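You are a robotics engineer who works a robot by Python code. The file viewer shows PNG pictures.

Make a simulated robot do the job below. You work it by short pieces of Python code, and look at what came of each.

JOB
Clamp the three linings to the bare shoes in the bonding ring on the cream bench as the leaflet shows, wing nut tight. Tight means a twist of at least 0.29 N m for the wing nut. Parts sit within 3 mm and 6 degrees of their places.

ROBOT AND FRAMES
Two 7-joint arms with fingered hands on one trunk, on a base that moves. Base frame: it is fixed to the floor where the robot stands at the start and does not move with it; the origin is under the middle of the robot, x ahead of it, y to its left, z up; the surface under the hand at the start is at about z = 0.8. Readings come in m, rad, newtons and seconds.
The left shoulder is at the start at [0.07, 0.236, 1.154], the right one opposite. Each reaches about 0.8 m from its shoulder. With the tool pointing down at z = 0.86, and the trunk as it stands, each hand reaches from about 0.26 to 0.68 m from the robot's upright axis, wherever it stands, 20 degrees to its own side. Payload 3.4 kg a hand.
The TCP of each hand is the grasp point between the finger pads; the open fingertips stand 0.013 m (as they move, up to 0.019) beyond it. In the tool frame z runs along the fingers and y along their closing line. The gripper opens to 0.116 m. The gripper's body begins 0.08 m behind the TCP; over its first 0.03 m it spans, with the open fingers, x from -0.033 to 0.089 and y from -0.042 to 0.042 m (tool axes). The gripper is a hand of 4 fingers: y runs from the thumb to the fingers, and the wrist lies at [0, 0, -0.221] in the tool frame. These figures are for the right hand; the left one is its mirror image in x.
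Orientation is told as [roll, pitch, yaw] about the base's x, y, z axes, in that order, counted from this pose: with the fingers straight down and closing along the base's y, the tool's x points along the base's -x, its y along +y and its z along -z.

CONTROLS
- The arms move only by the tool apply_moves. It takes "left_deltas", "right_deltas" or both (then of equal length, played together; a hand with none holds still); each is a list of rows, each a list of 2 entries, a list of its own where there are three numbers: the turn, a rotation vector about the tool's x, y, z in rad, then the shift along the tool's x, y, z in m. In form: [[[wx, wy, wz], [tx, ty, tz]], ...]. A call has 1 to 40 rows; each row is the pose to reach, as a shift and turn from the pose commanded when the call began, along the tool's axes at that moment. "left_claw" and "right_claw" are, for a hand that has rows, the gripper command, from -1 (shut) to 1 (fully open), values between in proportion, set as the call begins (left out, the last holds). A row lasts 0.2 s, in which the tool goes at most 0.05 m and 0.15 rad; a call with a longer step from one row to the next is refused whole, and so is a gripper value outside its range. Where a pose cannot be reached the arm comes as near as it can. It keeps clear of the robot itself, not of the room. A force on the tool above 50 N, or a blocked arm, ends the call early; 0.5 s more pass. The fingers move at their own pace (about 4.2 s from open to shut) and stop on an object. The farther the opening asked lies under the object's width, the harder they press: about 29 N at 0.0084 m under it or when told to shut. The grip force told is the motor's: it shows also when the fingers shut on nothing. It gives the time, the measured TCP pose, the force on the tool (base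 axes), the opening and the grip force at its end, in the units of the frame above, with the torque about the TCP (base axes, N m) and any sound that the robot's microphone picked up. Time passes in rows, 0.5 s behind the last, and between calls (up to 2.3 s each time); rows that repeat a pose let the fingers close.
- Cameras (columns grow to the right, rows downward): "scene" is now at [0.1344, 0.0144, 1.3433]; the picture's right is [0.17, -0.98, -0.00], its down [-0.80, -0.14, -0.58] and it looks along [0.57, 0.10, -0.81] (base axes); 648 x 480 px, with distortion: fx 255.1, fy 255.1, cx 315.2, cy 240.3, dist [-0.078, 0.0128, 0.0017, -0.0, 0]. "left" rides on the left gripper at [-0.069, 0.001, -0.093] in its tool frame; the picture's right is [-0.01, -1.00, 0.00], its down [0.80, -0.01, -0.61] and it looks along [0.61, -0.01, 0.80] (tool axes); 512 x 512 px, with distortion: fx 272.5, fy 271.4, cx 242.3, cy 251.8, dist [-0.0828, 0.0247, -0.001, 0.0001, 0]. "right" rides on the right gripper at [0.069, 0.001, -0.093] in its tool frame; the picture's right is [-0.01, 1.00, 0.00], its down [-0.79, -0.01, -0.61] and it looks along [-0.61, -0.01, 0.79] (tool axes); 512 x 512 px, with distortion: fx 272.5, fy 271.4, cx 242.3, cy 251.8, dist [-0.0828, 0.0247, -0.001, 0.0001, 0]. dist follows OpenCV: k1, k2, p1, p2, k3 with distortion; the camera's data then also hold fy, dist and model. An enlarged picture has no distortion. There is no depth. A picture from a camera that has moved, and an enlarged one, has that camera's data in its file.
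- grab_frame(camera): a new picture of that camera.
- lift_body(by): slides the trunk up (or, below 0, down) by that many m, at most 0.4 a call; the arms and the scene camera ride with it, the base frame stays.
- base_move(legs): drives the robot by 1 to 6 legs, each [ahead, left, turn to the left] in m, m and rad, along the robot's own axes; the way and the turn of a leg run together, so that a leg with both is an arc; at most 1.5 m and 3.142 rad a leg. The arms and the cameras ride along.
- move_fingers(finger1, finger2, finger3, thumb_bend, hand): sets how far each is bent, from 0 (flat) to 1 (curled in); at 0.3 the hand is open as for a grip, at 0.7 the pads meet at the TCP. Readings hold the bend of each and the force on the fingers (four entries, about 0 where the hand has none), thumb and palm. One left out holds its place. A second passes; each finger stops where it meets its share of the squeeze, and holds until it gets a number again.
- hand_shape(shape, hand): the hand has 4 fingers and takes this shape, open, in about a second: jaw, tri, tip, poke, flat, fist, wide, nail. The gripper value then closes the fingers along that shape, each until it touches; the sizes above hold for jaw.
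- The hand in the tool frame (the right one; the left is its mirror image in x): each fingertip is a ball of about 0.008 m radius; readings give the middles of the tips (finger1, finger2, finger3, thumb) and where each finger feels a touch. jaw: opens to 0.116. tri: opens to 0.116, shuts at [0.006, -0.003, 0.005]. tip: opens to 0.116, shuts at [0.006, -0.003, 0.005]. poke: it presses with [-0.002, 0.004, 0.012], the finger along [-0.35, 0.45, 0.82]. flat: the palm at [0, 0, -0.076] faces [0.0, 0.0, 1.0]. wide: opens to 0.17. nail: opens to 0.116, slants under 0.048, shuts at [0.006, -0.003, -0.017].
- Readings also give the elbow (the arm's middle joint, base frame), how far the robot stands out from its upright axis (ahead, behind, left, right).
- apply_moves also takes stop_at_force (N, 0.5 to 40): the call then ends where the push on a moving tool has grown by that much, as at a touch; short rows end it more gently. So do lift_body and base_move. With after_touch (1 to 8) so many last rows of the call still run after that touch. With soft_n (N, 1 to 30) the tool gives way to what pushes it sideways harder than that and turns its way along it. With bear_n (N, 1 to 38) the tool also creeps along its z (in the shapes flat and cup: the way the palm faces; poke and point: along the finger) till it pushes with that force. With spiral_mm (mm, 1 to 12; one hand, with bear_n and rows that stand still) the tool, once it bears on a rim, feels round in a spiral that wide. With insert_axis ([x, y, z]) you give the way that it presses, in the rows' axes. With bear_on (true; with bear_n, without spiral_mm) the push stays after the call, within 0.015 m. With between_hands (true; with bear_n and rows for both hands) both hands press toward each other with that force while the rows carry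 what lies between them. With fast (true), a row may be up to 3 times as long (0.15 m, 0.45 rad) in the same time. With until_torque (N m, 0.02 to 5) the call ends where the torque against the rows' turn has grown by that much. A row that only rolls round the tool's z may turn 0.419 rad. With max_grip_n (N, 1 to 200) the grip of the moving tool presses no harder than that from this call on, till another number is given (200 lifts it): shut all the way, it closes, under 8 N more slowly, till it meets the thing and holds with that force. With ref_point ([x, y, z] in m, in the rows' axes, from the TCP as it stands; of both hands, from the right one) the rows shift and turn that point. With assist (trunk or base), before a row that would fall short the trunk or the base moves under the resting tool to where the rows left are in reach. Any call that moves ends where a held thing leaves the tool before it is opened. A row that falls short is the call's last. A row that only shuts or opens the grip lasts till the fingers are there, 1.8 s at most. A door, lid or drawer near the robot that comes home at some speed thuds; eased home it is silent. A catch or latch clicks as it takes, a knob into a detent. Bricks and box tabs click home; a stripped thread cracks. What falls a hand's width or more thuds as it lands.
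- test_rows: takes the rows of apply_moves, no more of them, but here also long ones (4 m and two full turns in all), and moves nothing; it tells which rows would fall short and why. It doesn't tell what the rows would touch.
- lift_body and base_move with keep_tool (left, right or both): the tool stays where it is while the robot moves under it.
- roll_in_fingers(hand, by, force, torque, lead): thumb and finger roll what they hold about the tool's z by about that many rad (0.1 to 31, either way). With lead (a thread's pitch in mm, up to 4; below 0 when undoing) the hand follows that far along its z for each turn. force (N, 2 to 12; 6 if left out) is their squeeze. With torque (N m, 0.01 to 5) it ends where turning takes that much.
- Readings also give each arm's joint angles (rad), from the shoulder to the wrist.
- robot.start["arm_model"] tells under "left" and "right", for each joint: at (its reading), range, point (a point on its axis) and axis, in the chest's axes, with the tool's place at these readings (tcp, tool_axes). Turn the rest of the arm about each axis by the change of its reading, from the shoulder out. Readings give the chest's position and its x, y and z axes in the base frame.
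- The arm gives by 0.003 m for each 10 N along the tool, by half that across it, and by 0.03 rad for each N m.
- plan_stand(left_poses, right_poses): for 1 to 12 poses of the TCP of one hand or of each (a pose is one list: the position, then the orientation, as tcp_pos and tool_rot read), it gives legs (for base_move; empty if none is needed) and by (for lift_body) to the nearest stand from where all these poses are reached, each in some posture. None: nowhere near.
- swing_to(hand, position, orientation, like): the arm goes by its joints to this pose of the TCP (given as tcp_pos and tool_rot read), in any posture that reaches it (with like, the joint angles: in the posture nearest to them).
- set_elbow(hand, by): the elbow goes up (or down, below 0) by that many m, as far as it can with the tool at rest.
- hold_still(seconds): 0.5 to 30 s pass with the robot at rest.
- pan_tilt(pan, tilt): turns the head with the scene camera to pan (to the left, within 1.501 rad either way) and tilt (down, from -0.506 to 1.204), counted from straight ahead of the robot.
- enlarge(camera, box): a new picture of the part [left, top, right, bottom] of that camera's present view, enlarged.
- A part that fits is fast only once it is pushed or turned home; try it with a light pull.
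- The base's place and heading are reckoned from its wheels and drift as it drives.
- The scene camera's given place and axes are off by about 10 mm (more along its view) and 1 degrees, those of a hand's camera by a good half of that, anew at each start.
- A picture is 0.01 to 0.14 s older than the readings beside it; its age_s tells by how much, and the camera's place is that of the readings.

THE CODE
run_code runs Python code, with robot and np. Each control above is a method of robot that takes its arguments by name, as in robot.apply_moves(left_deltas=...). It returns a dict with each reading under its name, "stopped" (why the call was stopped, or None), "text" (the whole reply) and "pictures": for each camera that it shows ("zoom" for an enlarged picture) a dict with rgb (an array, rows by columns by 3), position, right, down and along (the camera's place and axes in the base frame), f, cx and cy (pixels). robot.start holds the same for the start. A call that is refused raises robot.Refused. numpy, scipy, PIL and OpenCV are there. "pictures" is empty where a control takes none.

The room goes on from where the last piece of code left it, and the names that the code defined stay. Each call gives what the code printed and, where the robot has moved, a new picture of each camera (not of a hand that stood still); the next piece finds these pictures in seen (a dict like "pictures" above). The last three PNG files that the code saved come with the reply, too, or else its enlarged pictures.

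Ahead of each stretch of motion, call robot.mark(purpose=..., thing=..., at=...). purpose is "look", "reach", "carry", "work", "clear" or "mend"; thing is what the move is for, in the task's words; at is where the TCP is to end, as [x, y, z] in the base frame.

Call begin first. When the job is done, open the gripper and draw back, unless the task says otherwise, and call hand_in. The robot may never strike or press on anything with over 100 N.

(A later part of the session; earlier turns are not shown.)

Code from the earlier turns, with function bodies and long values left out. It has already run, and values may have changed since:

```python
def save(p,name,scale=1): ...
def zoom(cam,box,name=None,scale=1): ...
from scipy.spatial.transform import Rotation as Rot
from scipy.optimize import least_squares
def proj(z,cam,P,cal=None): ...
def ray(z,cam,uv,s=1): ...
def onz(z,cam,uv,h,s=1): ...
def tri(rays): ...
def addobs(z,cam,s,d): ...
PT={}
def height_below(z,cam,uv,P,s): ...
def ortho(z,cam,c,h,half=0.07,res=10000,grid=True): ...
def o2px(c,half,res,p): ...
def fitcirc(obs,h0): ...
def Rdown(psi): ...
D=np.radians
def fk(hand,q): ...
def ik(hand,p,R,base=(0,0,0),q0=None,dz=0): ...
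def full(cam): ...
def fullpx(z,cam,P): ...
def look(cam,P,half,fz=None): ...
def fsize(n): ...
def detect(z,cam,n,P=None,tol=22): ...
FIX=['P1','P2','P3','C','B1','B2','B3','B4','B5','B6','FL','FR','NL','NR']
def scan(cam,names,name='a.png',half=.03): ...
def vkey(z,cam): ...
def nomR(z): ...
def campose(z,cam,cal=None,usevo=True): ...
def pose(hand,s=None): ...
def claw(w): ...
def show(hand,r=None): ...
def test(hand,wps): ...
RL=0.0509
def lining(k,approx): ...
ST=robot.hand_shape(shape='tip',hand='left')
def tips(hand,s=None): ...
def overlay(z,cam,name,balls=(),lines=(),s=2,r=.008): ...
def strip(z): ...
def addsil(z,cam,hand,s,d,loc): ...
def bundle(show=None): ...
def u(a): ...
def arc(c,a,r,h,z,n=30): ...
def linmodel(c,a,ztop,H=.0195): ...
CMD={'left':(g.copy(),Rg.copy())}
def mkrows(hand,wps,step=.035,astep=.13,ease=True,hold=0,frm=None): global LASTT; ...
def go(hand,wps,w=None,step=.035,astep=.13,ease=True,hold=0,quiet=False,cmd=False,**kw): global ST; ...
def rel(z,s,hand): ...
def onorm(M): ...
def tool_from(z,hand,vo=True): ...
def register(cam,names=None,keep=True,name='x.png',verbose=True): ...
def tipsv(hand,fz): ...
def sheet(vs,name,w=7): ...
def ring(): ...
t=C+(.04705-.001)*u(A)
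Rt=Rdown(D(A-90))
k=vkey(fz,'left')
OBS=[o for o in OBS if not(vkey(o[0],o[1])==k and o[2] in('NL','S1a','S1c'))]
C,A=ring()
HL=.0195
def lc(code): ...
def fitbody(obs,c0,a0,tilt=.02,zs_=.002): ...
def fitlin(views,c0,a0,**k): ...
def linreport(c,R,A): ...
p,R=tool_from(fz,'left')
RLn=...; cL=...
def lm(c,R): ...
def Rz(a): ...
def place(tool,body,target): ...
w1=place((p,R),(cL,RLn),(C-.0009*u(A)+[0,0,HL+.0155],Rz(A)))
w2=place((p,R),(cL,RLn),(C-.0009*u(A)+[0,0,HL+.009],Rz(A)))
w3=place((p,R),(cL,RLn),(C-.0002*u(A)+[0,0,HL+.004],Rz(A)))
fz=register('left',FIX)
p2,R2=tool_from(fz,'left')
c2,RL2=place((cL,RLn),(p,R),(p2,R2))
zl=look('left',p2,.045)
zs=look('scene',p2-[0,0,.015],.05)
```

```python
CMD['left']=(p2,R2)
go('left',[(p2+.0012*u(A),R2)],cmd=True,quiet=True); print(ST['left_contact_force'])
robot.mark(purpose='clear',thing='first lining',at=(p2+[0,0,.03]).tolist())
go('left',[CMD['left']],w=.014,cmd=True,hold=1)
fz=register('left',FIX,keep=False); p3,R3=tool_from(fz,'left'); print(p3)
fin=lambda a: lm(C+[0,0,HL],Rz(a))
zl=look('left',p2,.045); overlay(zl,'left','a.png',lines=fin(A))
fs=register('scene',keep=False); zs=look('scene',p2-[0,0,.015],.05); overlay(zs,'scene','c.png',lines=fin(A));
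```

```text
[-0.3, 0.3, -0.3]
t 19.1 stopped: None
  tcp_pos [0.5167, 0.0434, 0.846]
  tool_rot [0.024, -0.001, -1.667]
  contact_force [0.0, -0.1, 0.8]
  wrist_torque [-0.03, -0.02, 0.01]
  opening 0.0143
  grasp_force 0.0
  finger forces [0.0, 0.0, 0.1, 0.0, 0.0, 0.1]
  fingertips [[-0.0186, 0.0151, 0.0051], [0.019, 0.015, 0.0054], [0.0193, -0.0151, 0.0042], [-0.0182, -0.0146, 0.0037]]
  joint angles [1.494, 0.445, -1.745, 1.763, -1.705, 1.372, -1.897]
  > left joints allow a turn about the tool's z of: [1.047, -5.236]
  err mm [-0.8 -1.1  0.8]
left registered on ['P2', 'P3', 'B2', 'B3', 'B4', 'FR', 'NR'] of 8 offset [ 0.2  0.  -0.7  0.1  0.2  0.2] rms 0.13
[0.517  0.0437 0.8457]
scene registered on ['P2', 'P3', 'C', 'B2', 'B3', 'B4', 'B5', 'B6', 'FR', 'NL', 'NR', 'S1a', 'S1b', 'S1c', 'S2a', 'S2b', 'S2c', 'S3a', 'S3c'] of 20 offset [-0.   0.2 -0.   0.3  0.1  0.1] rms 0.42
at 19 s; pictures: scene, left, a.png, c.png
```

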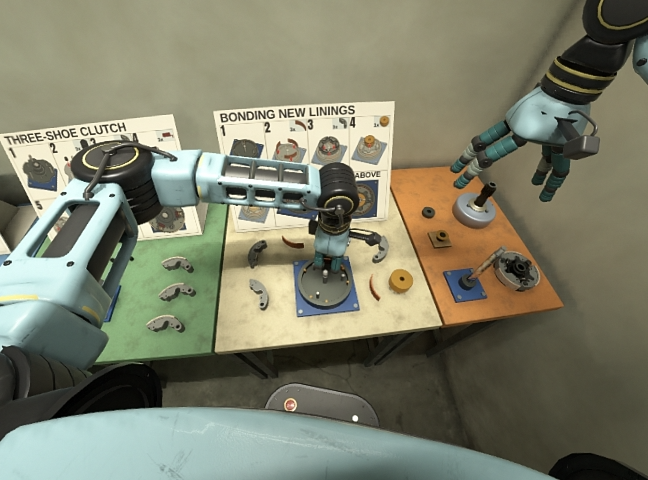

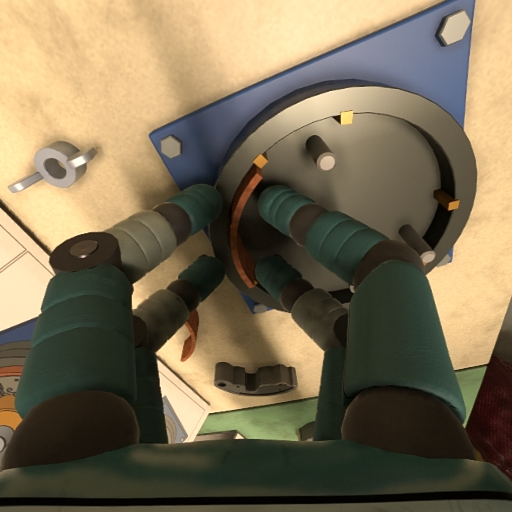

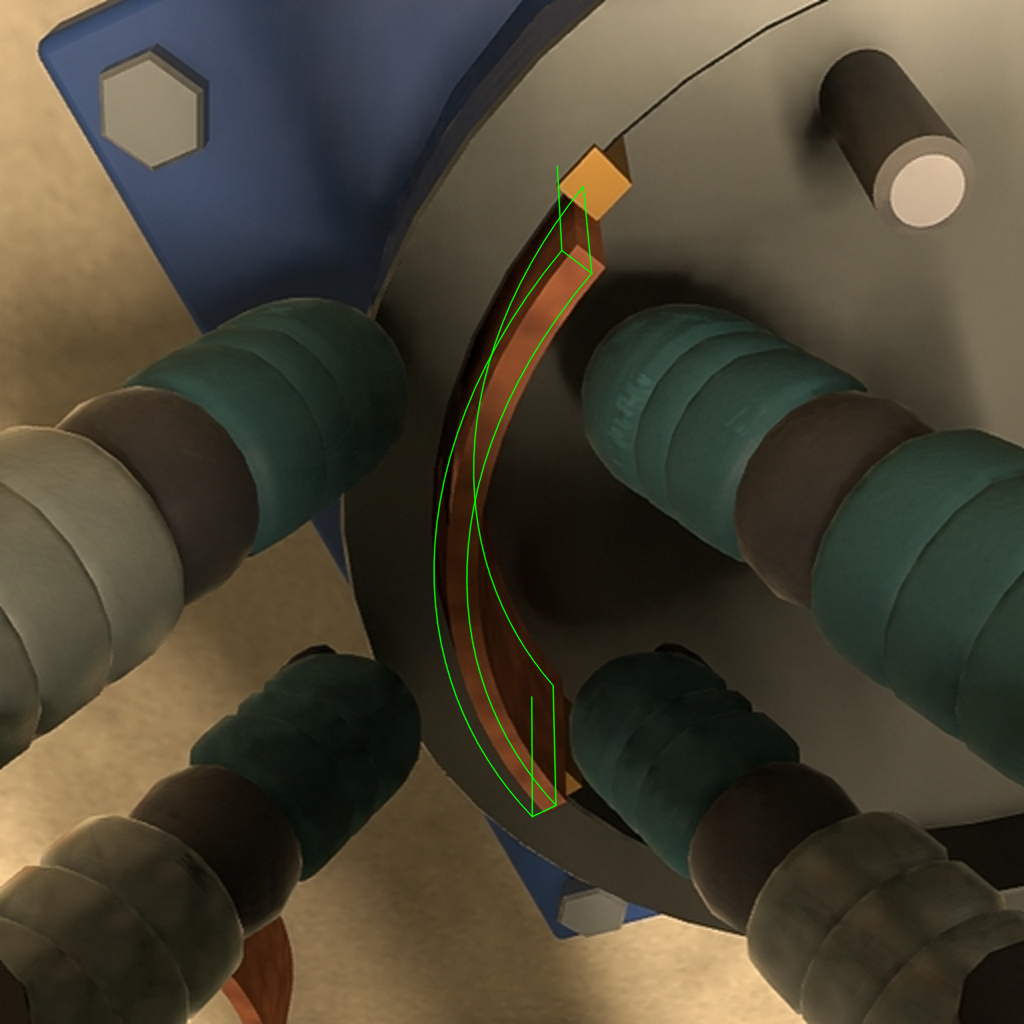

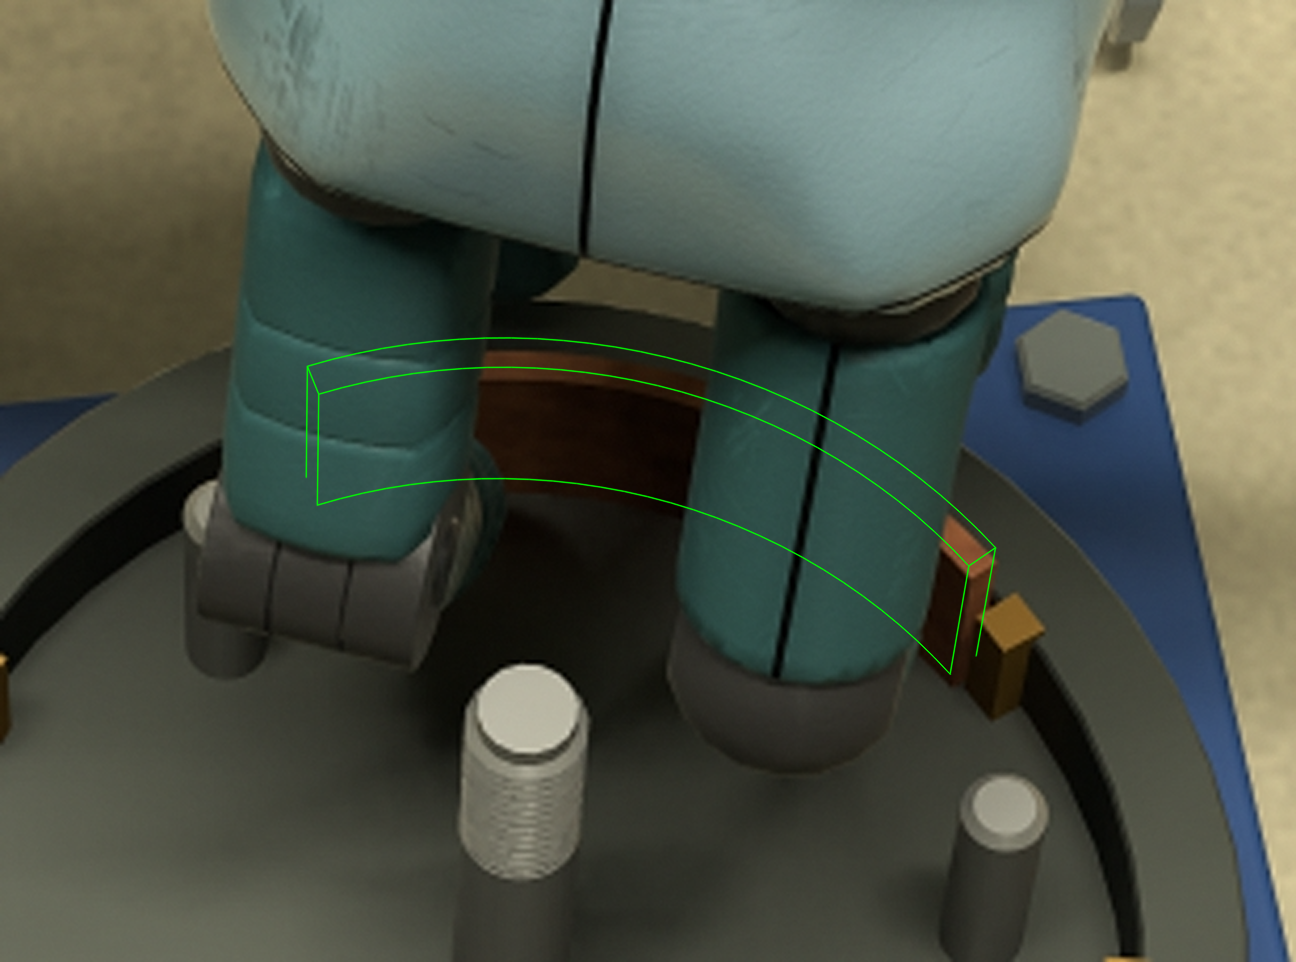

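```python
m,a=lining('L1',168); Rg=Rdown(D(a-270)); g=m-.00385*u(a); g[2]=m[2]+.0011; print(g,a)
CMD['left']=(p3,R3)
robot.mark(purpose='reach',thing='second lining',at=g.tolist())
go('left',[(p3+[0,0,.025],None,.02),(g+[-.01,-.02,.05],Rg),(g+[0,0,.023],Rg,.02)],cmd=True,w=.018)
fz=register('left',keep=False); p,R=tool_from(fz,'left'); print(p)
zl=look('left',m,.045); overlay(zl,'left','a.png',lines=linmodel(m-RL*u(a),a,m[2]))
fs=register('scene',keep=False); zs=look('scene',(C+m)/2,.1); overlay(zs,'scene','c.png',lines=fin(A)+linmodel(m-RL*u(a),a,m[2]));
```

```text
[0.5673 0.1503 0.8203] 167.52746030922506
t 21.2 stopped: None
  tcp_pos [0.569, 0.1519, 0.8444]
  tool_rot [0.007, -0.004, -1.785]
  contact_force [-0.1, 0.1, -0.2]
  wrist_torque [0.0, 0.0, 0.0]
  opening 0.0179
  grasp_force 0.1
  finger forces [0.1, 0.0, 0.0, 0.1, 0.0, 0.1]
  fingertips [[-0.0194, 0.0171, 0.0051], [0.0192, 0.017, 0.0049], [0.0193, -0.0175, 0.005], [-0.0178, -0.017, 0.0045]]
  joint angles [1.492, 0.691, -1.733, 1.684, -1.66, 1.36, -2.349]
  > left joints allow a turn about the tool's z of: [0.524, -5.411]
  err mm [1.7 1.6 1.1]
left registered on ['B6', 'FL', 'S2b'] of 3 offset [ 0.5 -0.  -0.6  0.2  0.  -0.1] rms 0.25
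[0.5687 0.1509 0.8447]
scene registered on ['P1', 'P2', 'P3', 'C', 'B1', 'B2', 'B3', 'B4', 'B5', 'B6', 'FL', 'FR', 'NL', 'NR', 'S1a', 'S1b', 'S1c', 'S2a', 'S2b', 'S2c', 'S3a', 'S3b', 'S3c'] of 23 offset [-0.2 -0.1  0.  -0.1  0.2 -0.1] rms 0.15
at 21 s; pictures: scene, left, a.png, c.png
```

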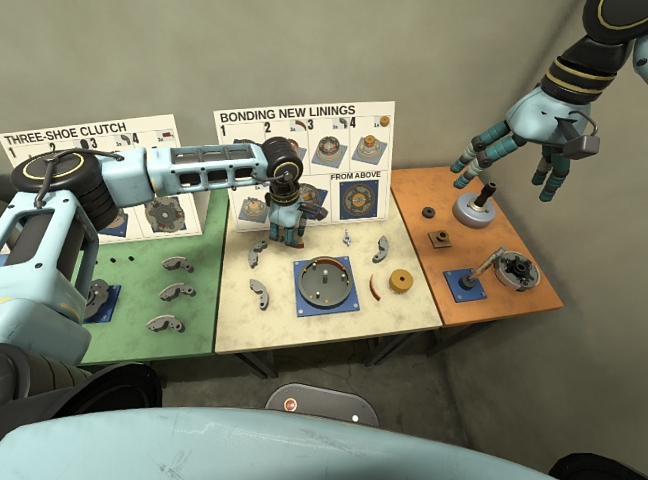

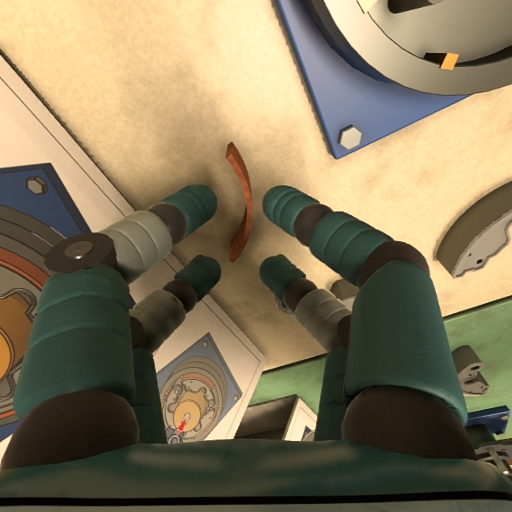

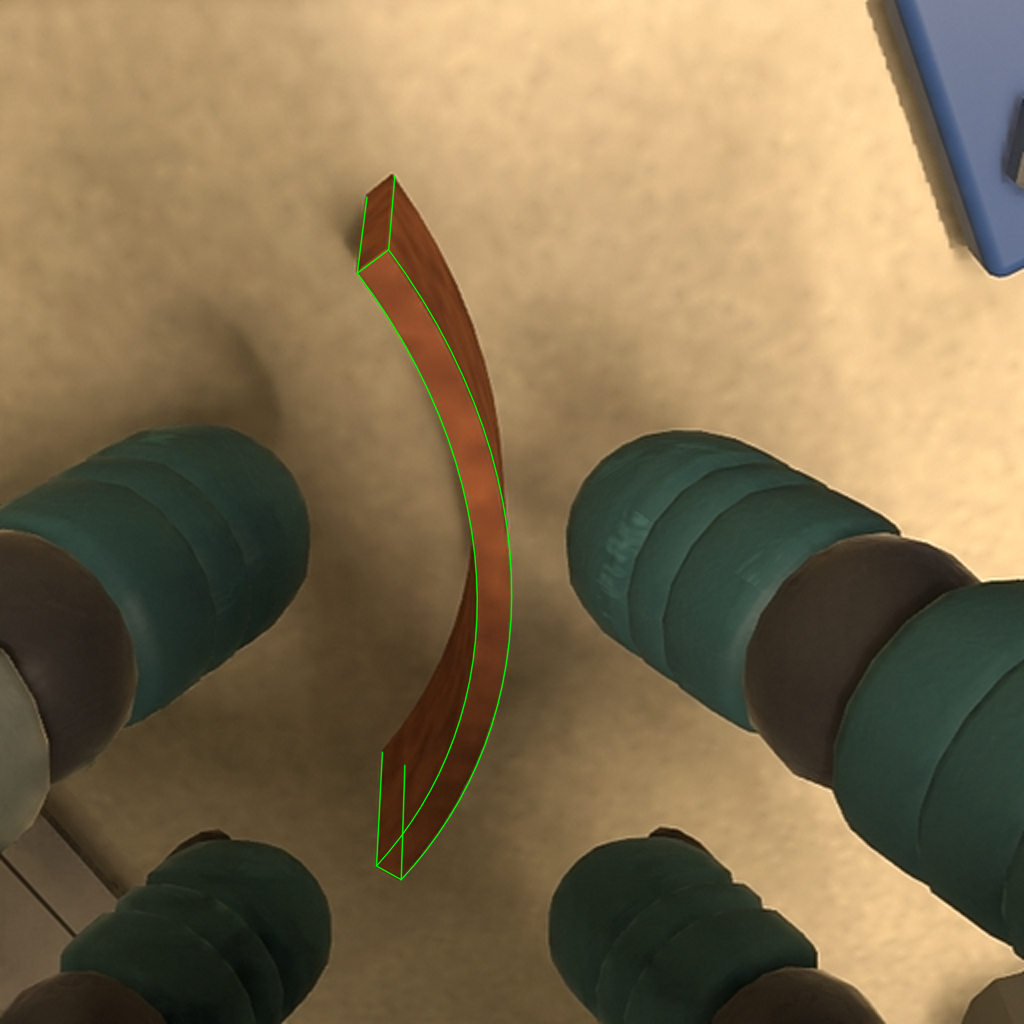

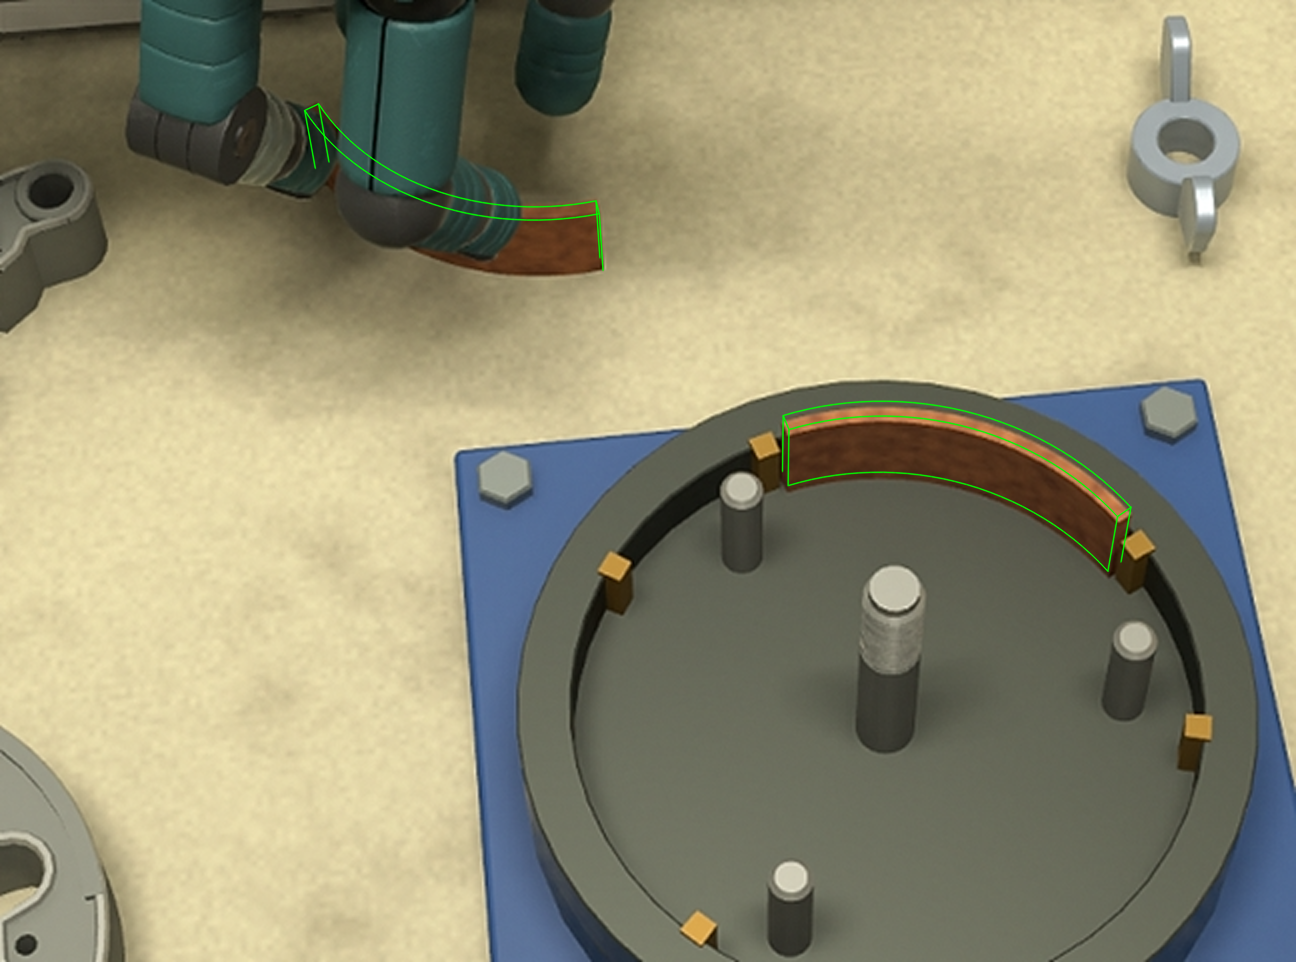

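```python
CMD['left']=(p,R)
go('left',[(g+[0,0,.014],Rg),(g,Rg)],step=.008,cmd=True,stop_at_force=4,ease=False,quiet=True)
print(ST['stopped'],ST['left_tcp_pos'],ST['left_finger forces'])
if not ST['stopped']:
    go('left',[CMD['left']],w=0,cmd=True,hold=3,max_grip_n=10)
fz=register('left',keep=False); p,R=tool_from(fz,'left'); print(p,ST.get('left_touch'))
zl=look('left',m,.045); overlay(zl,'left','a.png',lines=linmodel(m-RL*u(a),a,m[2]));
```

```text
None [0.5675, 0.1496, 0.8192] [0.0, 0.0, 0.0, 0.0, 0.1, 0.1]
t 24.3 stopped: None
  tcp_pos [0.5674, 0.1498, 0.8191]
  tool_rot [0.001, 0.006, -1.787]
  contact_force [0.5, -0.3, -1.2]
  wrist_torque [-0.04, 0.01, 0.01]
  opening 0.0023
  grasp_force 10.4
  finger forces [8.8, 8.4, 8.9, 0.0, 8.2, 0.0]
  fingertips [[-0.0189, 0.0056, 0.0038], [0.0188, 0.0074, 0.0036], [0.0188, -0.0076, 0.0046], [-0.0183, -0.0081, 0.0039]]
  joint angles [1.45, 0.672, -1.756, 1.66, -1.696, 1.323, -2.342]
  > left joints allow a turn about the tool's z of: [0.524, -5.411]
  err mm [ 0.1 -0.5 -1.2]
left registered on ['B6', 'FL', 'S2b'] of 3 offset [-0.3 -0.5 -0.1  0.1 -0.3  0.1] rms 0.18
[0.5667 0.1503 0.8198] [[-0.021, 0.0008, 0.0038], [0.0223, 0.003, 0.0037], [0.0171, -0.0028, 0.0043], [-0.0169, -0.0038, 0.0037]]
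at 24 s; pictures: scene, left, a.png
```

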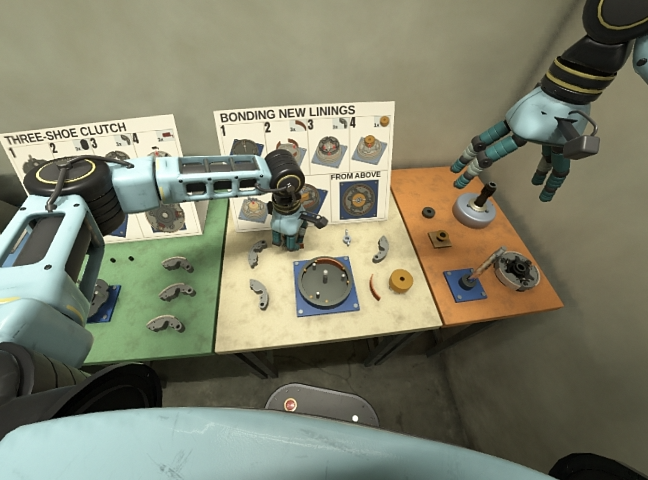

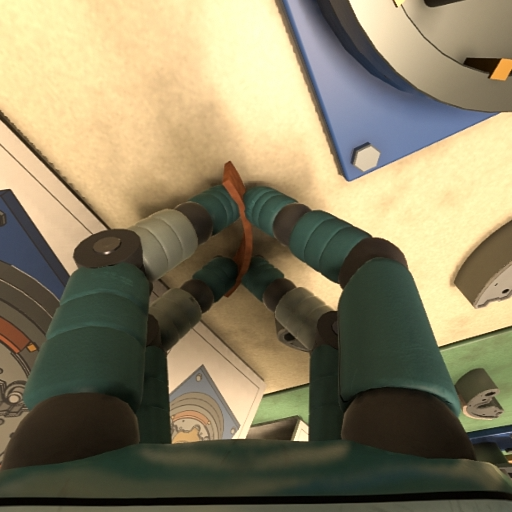

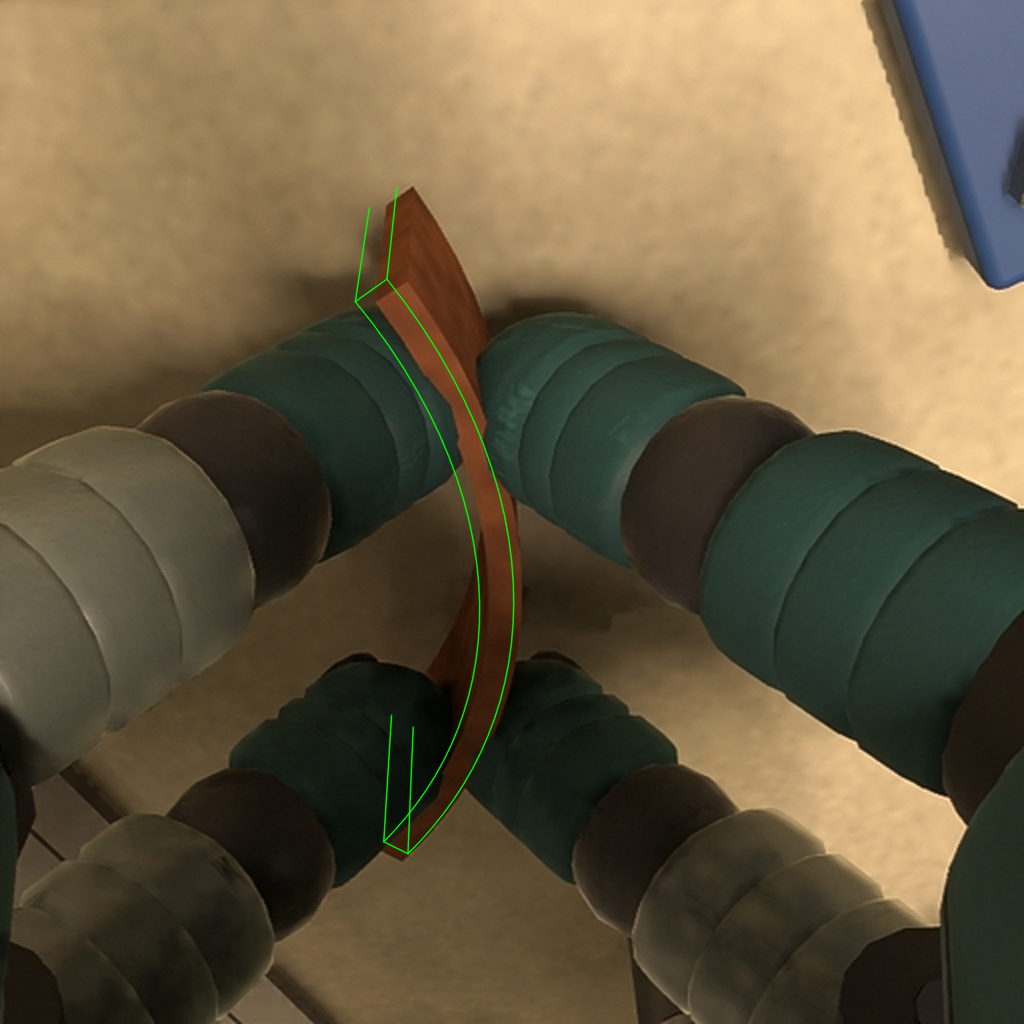

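```python
CMD['left']=(p,R); B=A-120
t=C+(.04705-.0015)*u(B); t[2]=.858; Rt=Rdown(D(B+90+2))
robot.mark(purpose='carry',thing='second lining',at=[t[0],t[1],.845])
go('left',[(p+[-.003,0,.035],R,.025),(p+[-.03,-.035,.083],Rdown(D(-85))),(t+[0.006,0.008,.045],Rt),(t+[0,0,.02],Rt,.025),(t,Rt,.015)],cmd=True)
fz=register('left',FIX,name='b.png'); p,R=tool_from(fz,'left'); print(p)
zl=look('left',p,.045); save(zl,'a.png',2)
fs=register('scene',keep=False); zs=look('scene',p-[0,0,.015],.045); save(zs,'c.png',2)
```

```text
t 27.9 stopped: None
  tcp_pos [0.4427, 0.0144, 0.8577]
  tool_rot [-0.001, 0.001, -0.615]
  contact_force [-1.0, -0.5, -0.5]
  wrist_torque [-0.01, -0.01, 0.04]
  opening 0.0023
  grasp_force 10.0
  finger forces [8.8, 8.5, 8.9, 0.1, 8.3, 0.0]
  fingertips [[-0.0189, 0.0056, 0.0038], [0.0188, 0.0074, 0.0036], [0.0188, -0.0076, 0.0046], [-0.0183, -0.0081, 0.0039]]
  joint angles [1.489, 0.394, -1.731, 1.963, -1.716, 1.422, -0.599]
  > left joints allow a turn about the tool's z of: [2.269, -3.665]
  err mm [-0.5  1.1 -0.3]
left registered on ['B2', 'B3', 'B6', 'NR'] of 6 offset [-0.2  0.4 -2.  -0.4 -1.  -0. ] rms 0.4
[0.4429 0.0138 0.8579]
scene registered on ['P3', 'B1', 'B4', 'B5', 'B6', 'FL', 'NL', 'NR', 'S1a', 'S1b', 'S1c', 'S2a', 'S2b', 'S2c', 'S3a', 'S3b', 'S3c'] of 18 offset [-0.2 -0.   0.  -0.   0.2 -0.2] rms 0.36
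at 28 s; pictures: scene, left, b.png, a.png, c.png
```

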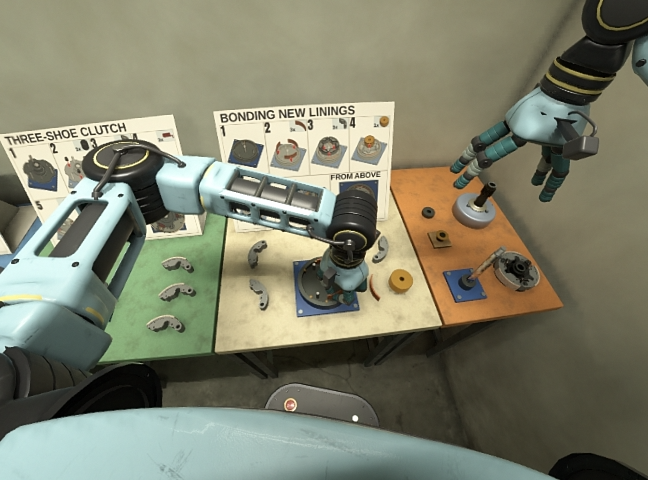

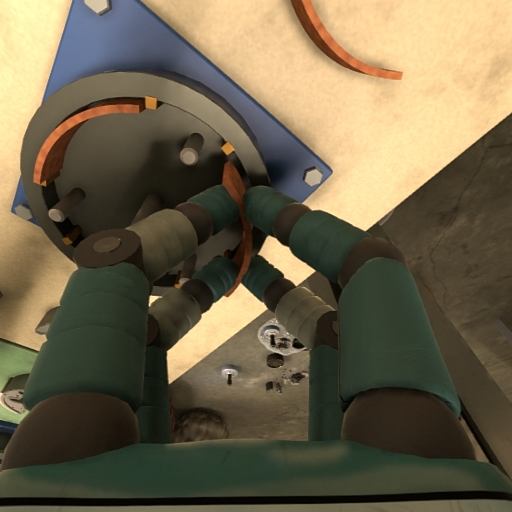

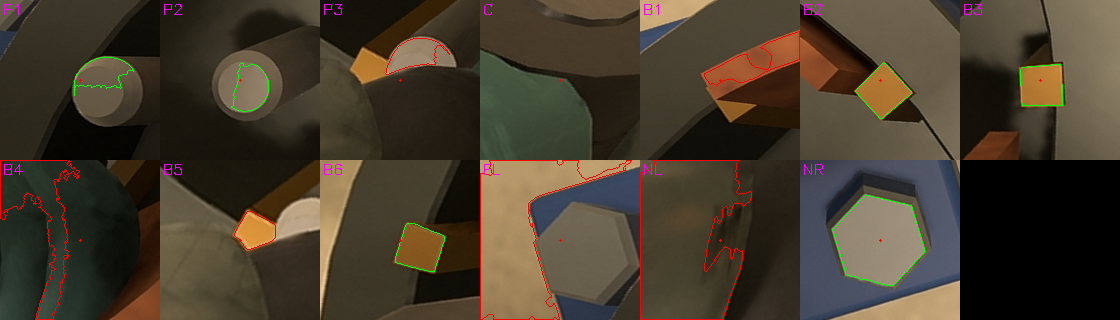

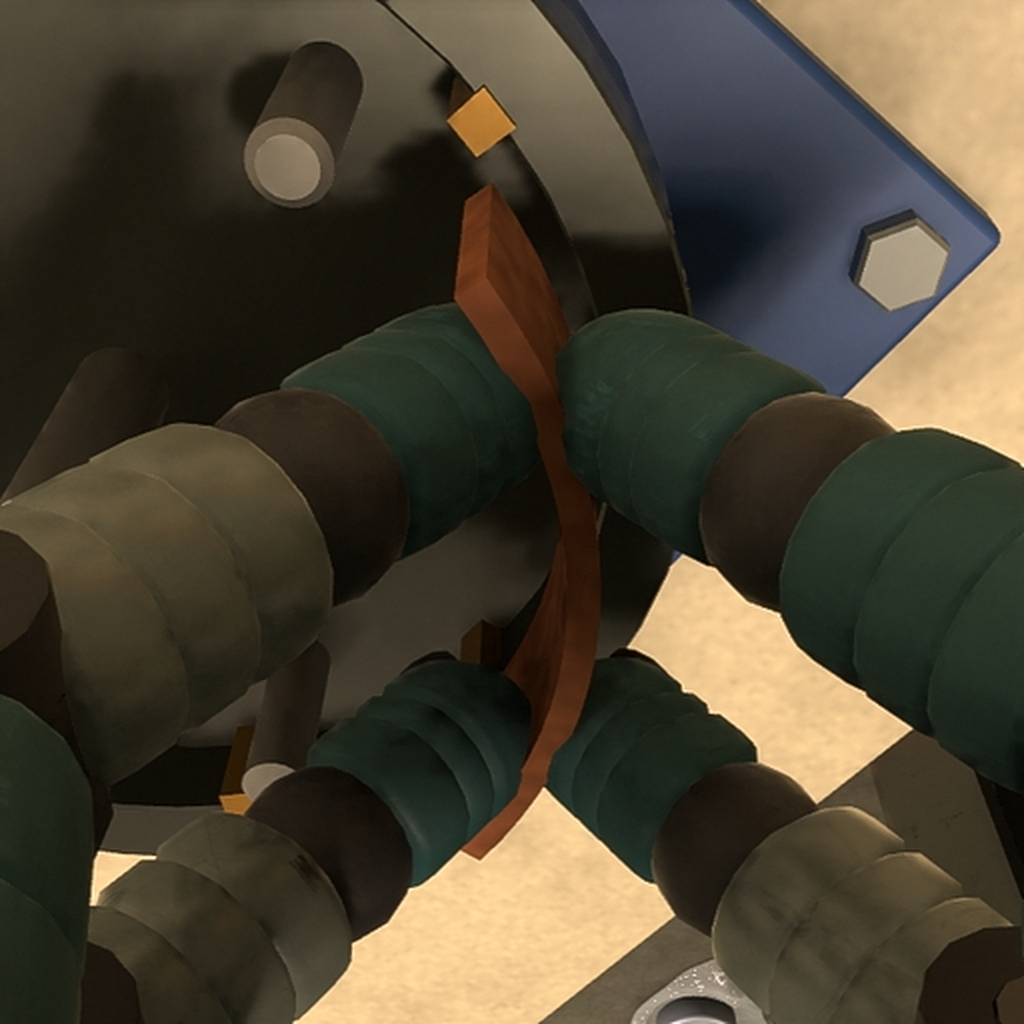

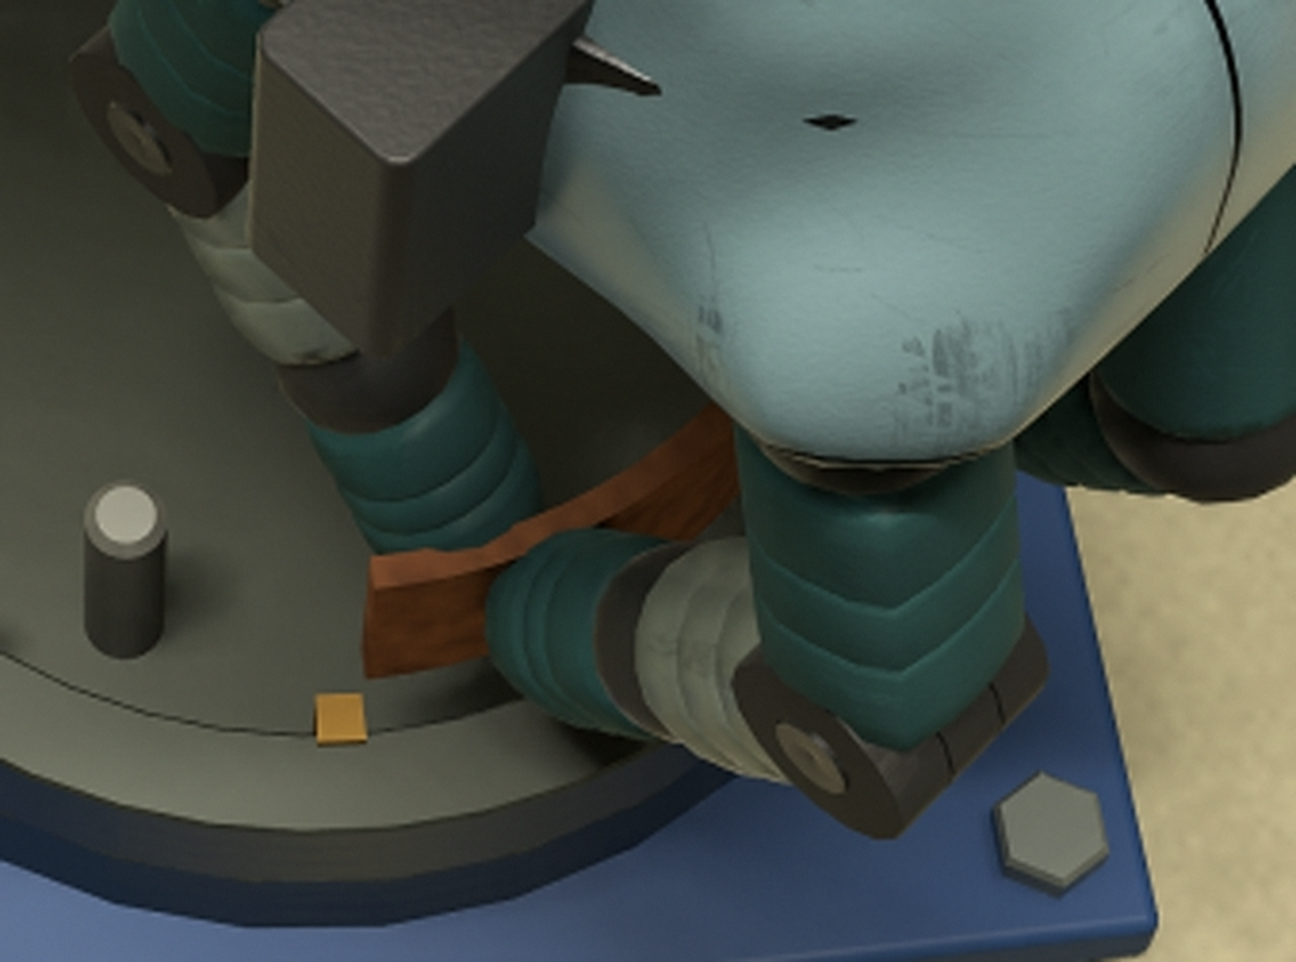

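```python
def lc(code):
    r=.0523 if code[1]=='o' else .0495; return r*u(36.2 if code[0]=='+' else -36.2)+[0,0,0 if code[2]=='t' else -HL]
cL,RLn=fitlin([(zl,'left',{'+ot':(487,280),'+it':(455,300),'+ob':(492,184),'+ib':(465,203),'-ot':(481,859)}),(zs,'scene',{'-ot':(373,589),'-it':(370,557),'-ob':(364,679)})],[C[0],C[1],p[2]-.001],B)
linreport(cL,RLn,B)
overlay(zs,'scene','c.png',lines=lm(cL,RLn));
```

```text
fit rms 0.52 offset mm [0.88 1.51 1.42] rot deg [ 0.03 -0.07 -0.5 ]
-36.2 top R 51.14 tang -1.67 z 0.8583 | bottom R 51.11 tang -1.68 z 0.8388
0 top R 50.66 tang -0.68 z 0.8583 | bottom R 50.64 tang -0.66 z 0.8388
36.2 top R 50.88 tang 0.42 z 0.8583 | bottom R 50.87 tang 0.44 z 0.8388
at 28 s; pictures: c.png
```

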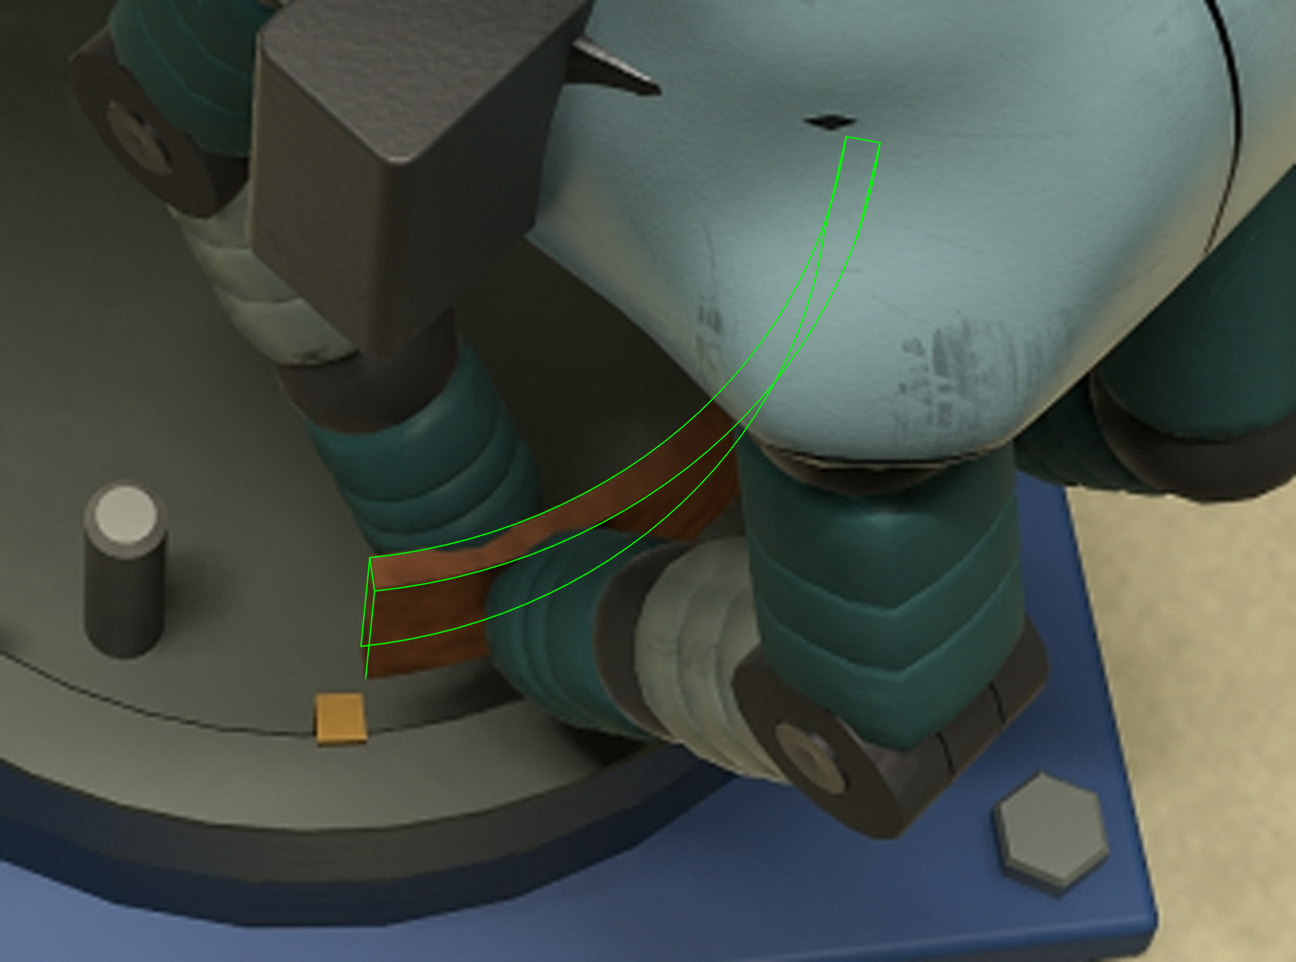

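```python
def lower_lining(hand,tool,body,An):
    CMD[hand]=tool; dz=body[0][2]-tool[0][2]
    f=lambda o,z: place(tool,body,(np.r_[(C+o*u(An))[:2],z+dz],Rz(An)))
    go(hand,[f(-.0008,.8555)+(.002,),f(-.0006,.8495),f(.0006,.8460)],step=.004,cmd=True,ease=False,stop_at_force=3)
    fz=register(hand,FIX,keep=False); t2=tool_from(fz,hand); print(t2[0])
    c2,RL2=place(body,tool,t2); linreport(c2,RL2,An)
    zl=look(hand,t2[0],.045); overlay(zl,hand,'a.png',lines=lm(c2,RL2))
    return t2
p2,R2=lower_lining('left',(p,R),(cL,RLn),B)
```

```text
t 29.2 stopped: None
  tcp_pos [0.443, 0.0133, 0.8465]
  tool_rot [-0.001, 0.002, -0.606]
  contact_force [0.1, -0.3, -0.1]
  wrist_torque [0.01, -0.02, -0.01]
  opening 0.0023
  grasp_force 10.1
  finger forces [8.8, 8.5, 9.0, 0.1, 8.3, 0.0]
  fingertips [[-0.0189, 0.0056, 0.0038], [0.0188, 0.0074, 0.0036], [0.0188, -0.0076, 0.0046], [-0.0183, -0.0081, 0.0039]]
  joint angles [1.477, 0.38, -1.763, 1.946, -1.735, 1.395, -0.588]
  > left joints allow a turn about the tool's z of: [2.269, -3.665]
  err mm [1.  1.8 0.4]
left registered on ['B2', 'B3', 'B6', 'NR'] of 5 offset [-0.1  1.1  0.2 -0.5 -0.2 -0.7] rms 0.29
[0.4422 0.0124 0.8454]
-36.2 top R 52.43 tang -0.41 z 0.8458 | bottom R 52.41 tang -0.47 z 0.8263
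0 top R 52.19 tang -0.35 z 0.8457 | bottom R 52.14 tang -0.39 z 0.8262
36.2 top R 52.03 tang -0.16 z 0.8457 | bottom R 51.97 tang -0.16 z 0.8262
at 29 s; pictures: scene, left, a.png
```

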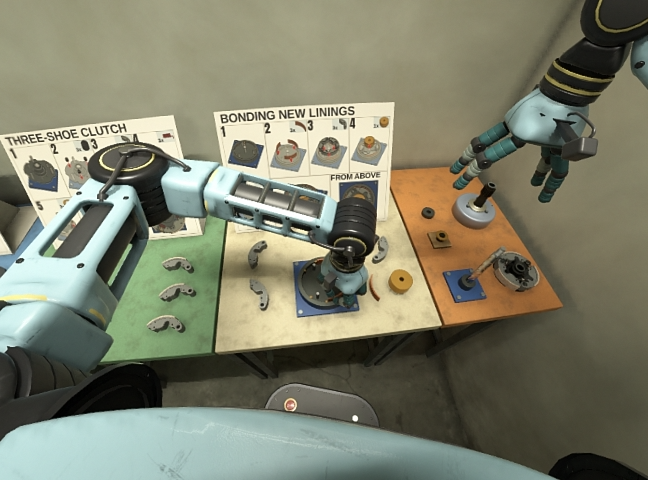

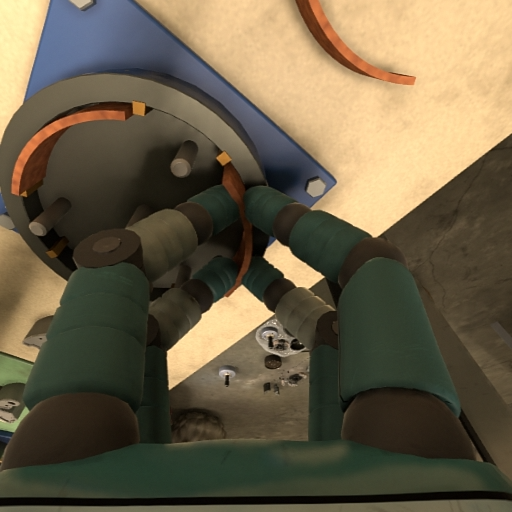

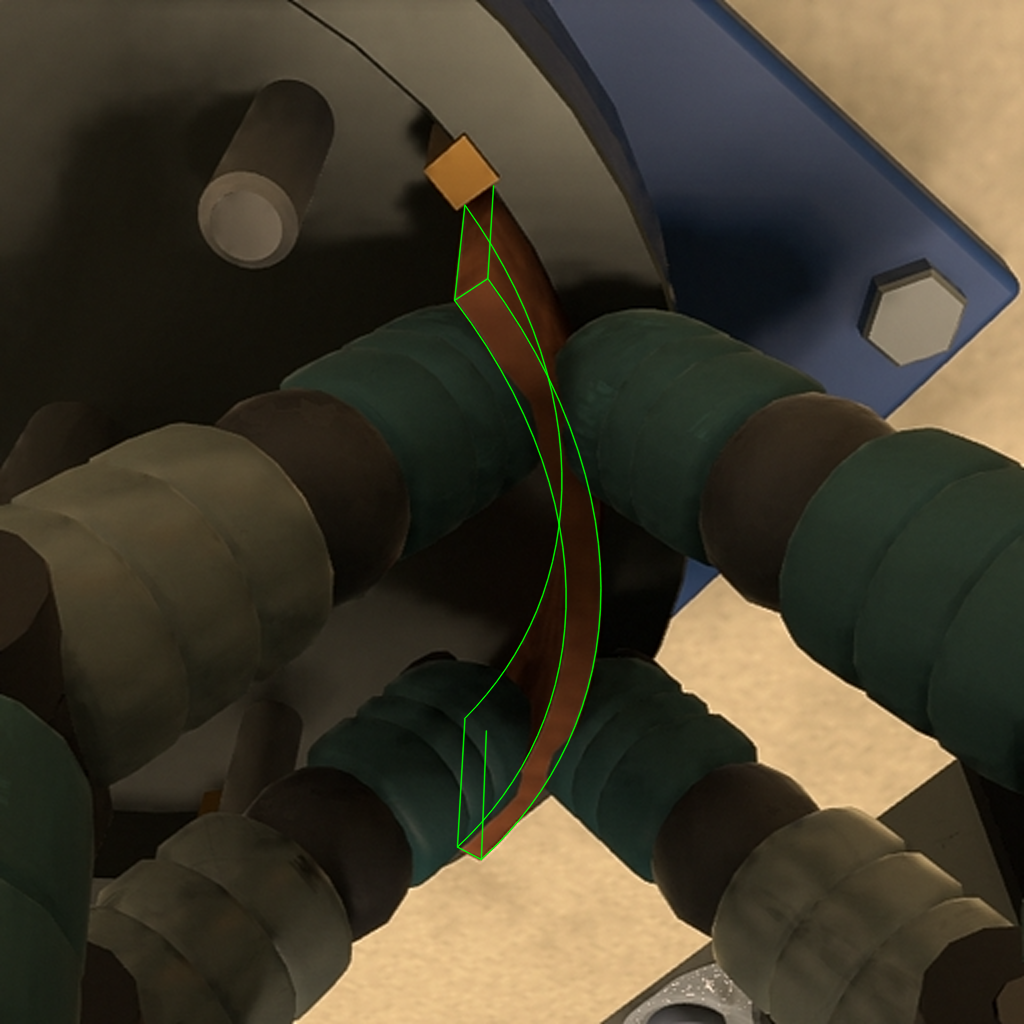

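```python
CMD['left']=(p2,R2)
robot.mark(purpose='clear',thing='second lining',at=(p2+[0,0,.03]).tolist())
go('left',[CMD['left']],w=.014,cmd=True,hold=1,quiet=True)
fz=register('left',FIX,keep=False); p3,R3=tool_from(fz,'left'); print(p3)
zl=look('left',p2,.045); overlay(zl,'left','a.png',lines=fin(B))
m,a=lining('L3',110); Rg=Rdown(D(a-90)); g=m-.00385*u(a); g[2]=m[2]+.0014; print(g,a)
test('left',[(p3+[0,0,.03],None),(g+[0,0,.05],Rg),(g,Rg)])
for n,pp,psi in [('L3',g,a-90),('S3',[.59,-.08,.82],-4),('S3',[.59,-.08,.82],176),('K',[.503,-.122,.83],0),('N',[.608,.013,.815],10)]:
    print(n,*ik('left',pp,Rdown(D(psi)),(.083,0,0),q0=ST['left_joint angles']))
```

```text
left registered on ['B3'] of 3 offset [ 0.1  0.9  0.3 -0.3  0.  -0. ] rms 0.15
[0.442  0.0116 0.8452]
[ 0.4799 -0.0625  0.8206] 110.09512316303658
every row is in reach
left fingertips at the last pose, as now bent (base frame): [[0.491, -0.043, 0.816], [0.456, -0.056, 0.817], [0.466, -0.083, 0.816], [0.501, -0.071, 0.817]]
L3 [ 1.3747  0.0878 -1.7141  1.5299 -1.7589  1.4057  0.2516] 0.0 0.0
S3 [ 1.3767 -0.1742 -1.6886  0.8367 -1.6558  1.3832 -0.6104] 0.0 0.0
S3 [ 1.8023 -0.1248 -2.2443  1.4563 -1.571   0.838  -3.002 ] 30.2 0.351
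K [ 1.3912 -0.1581 -1.7034  1.1855 -1.6947  1.4099 -0.2055] 0.0 0.0
N [ 1.3929  0.1412 -1.6981  1.1176 -1.6623  1.3598 -0.3989] 0.0 0.0
at 31 s; pictures: scene, left, a.png
```

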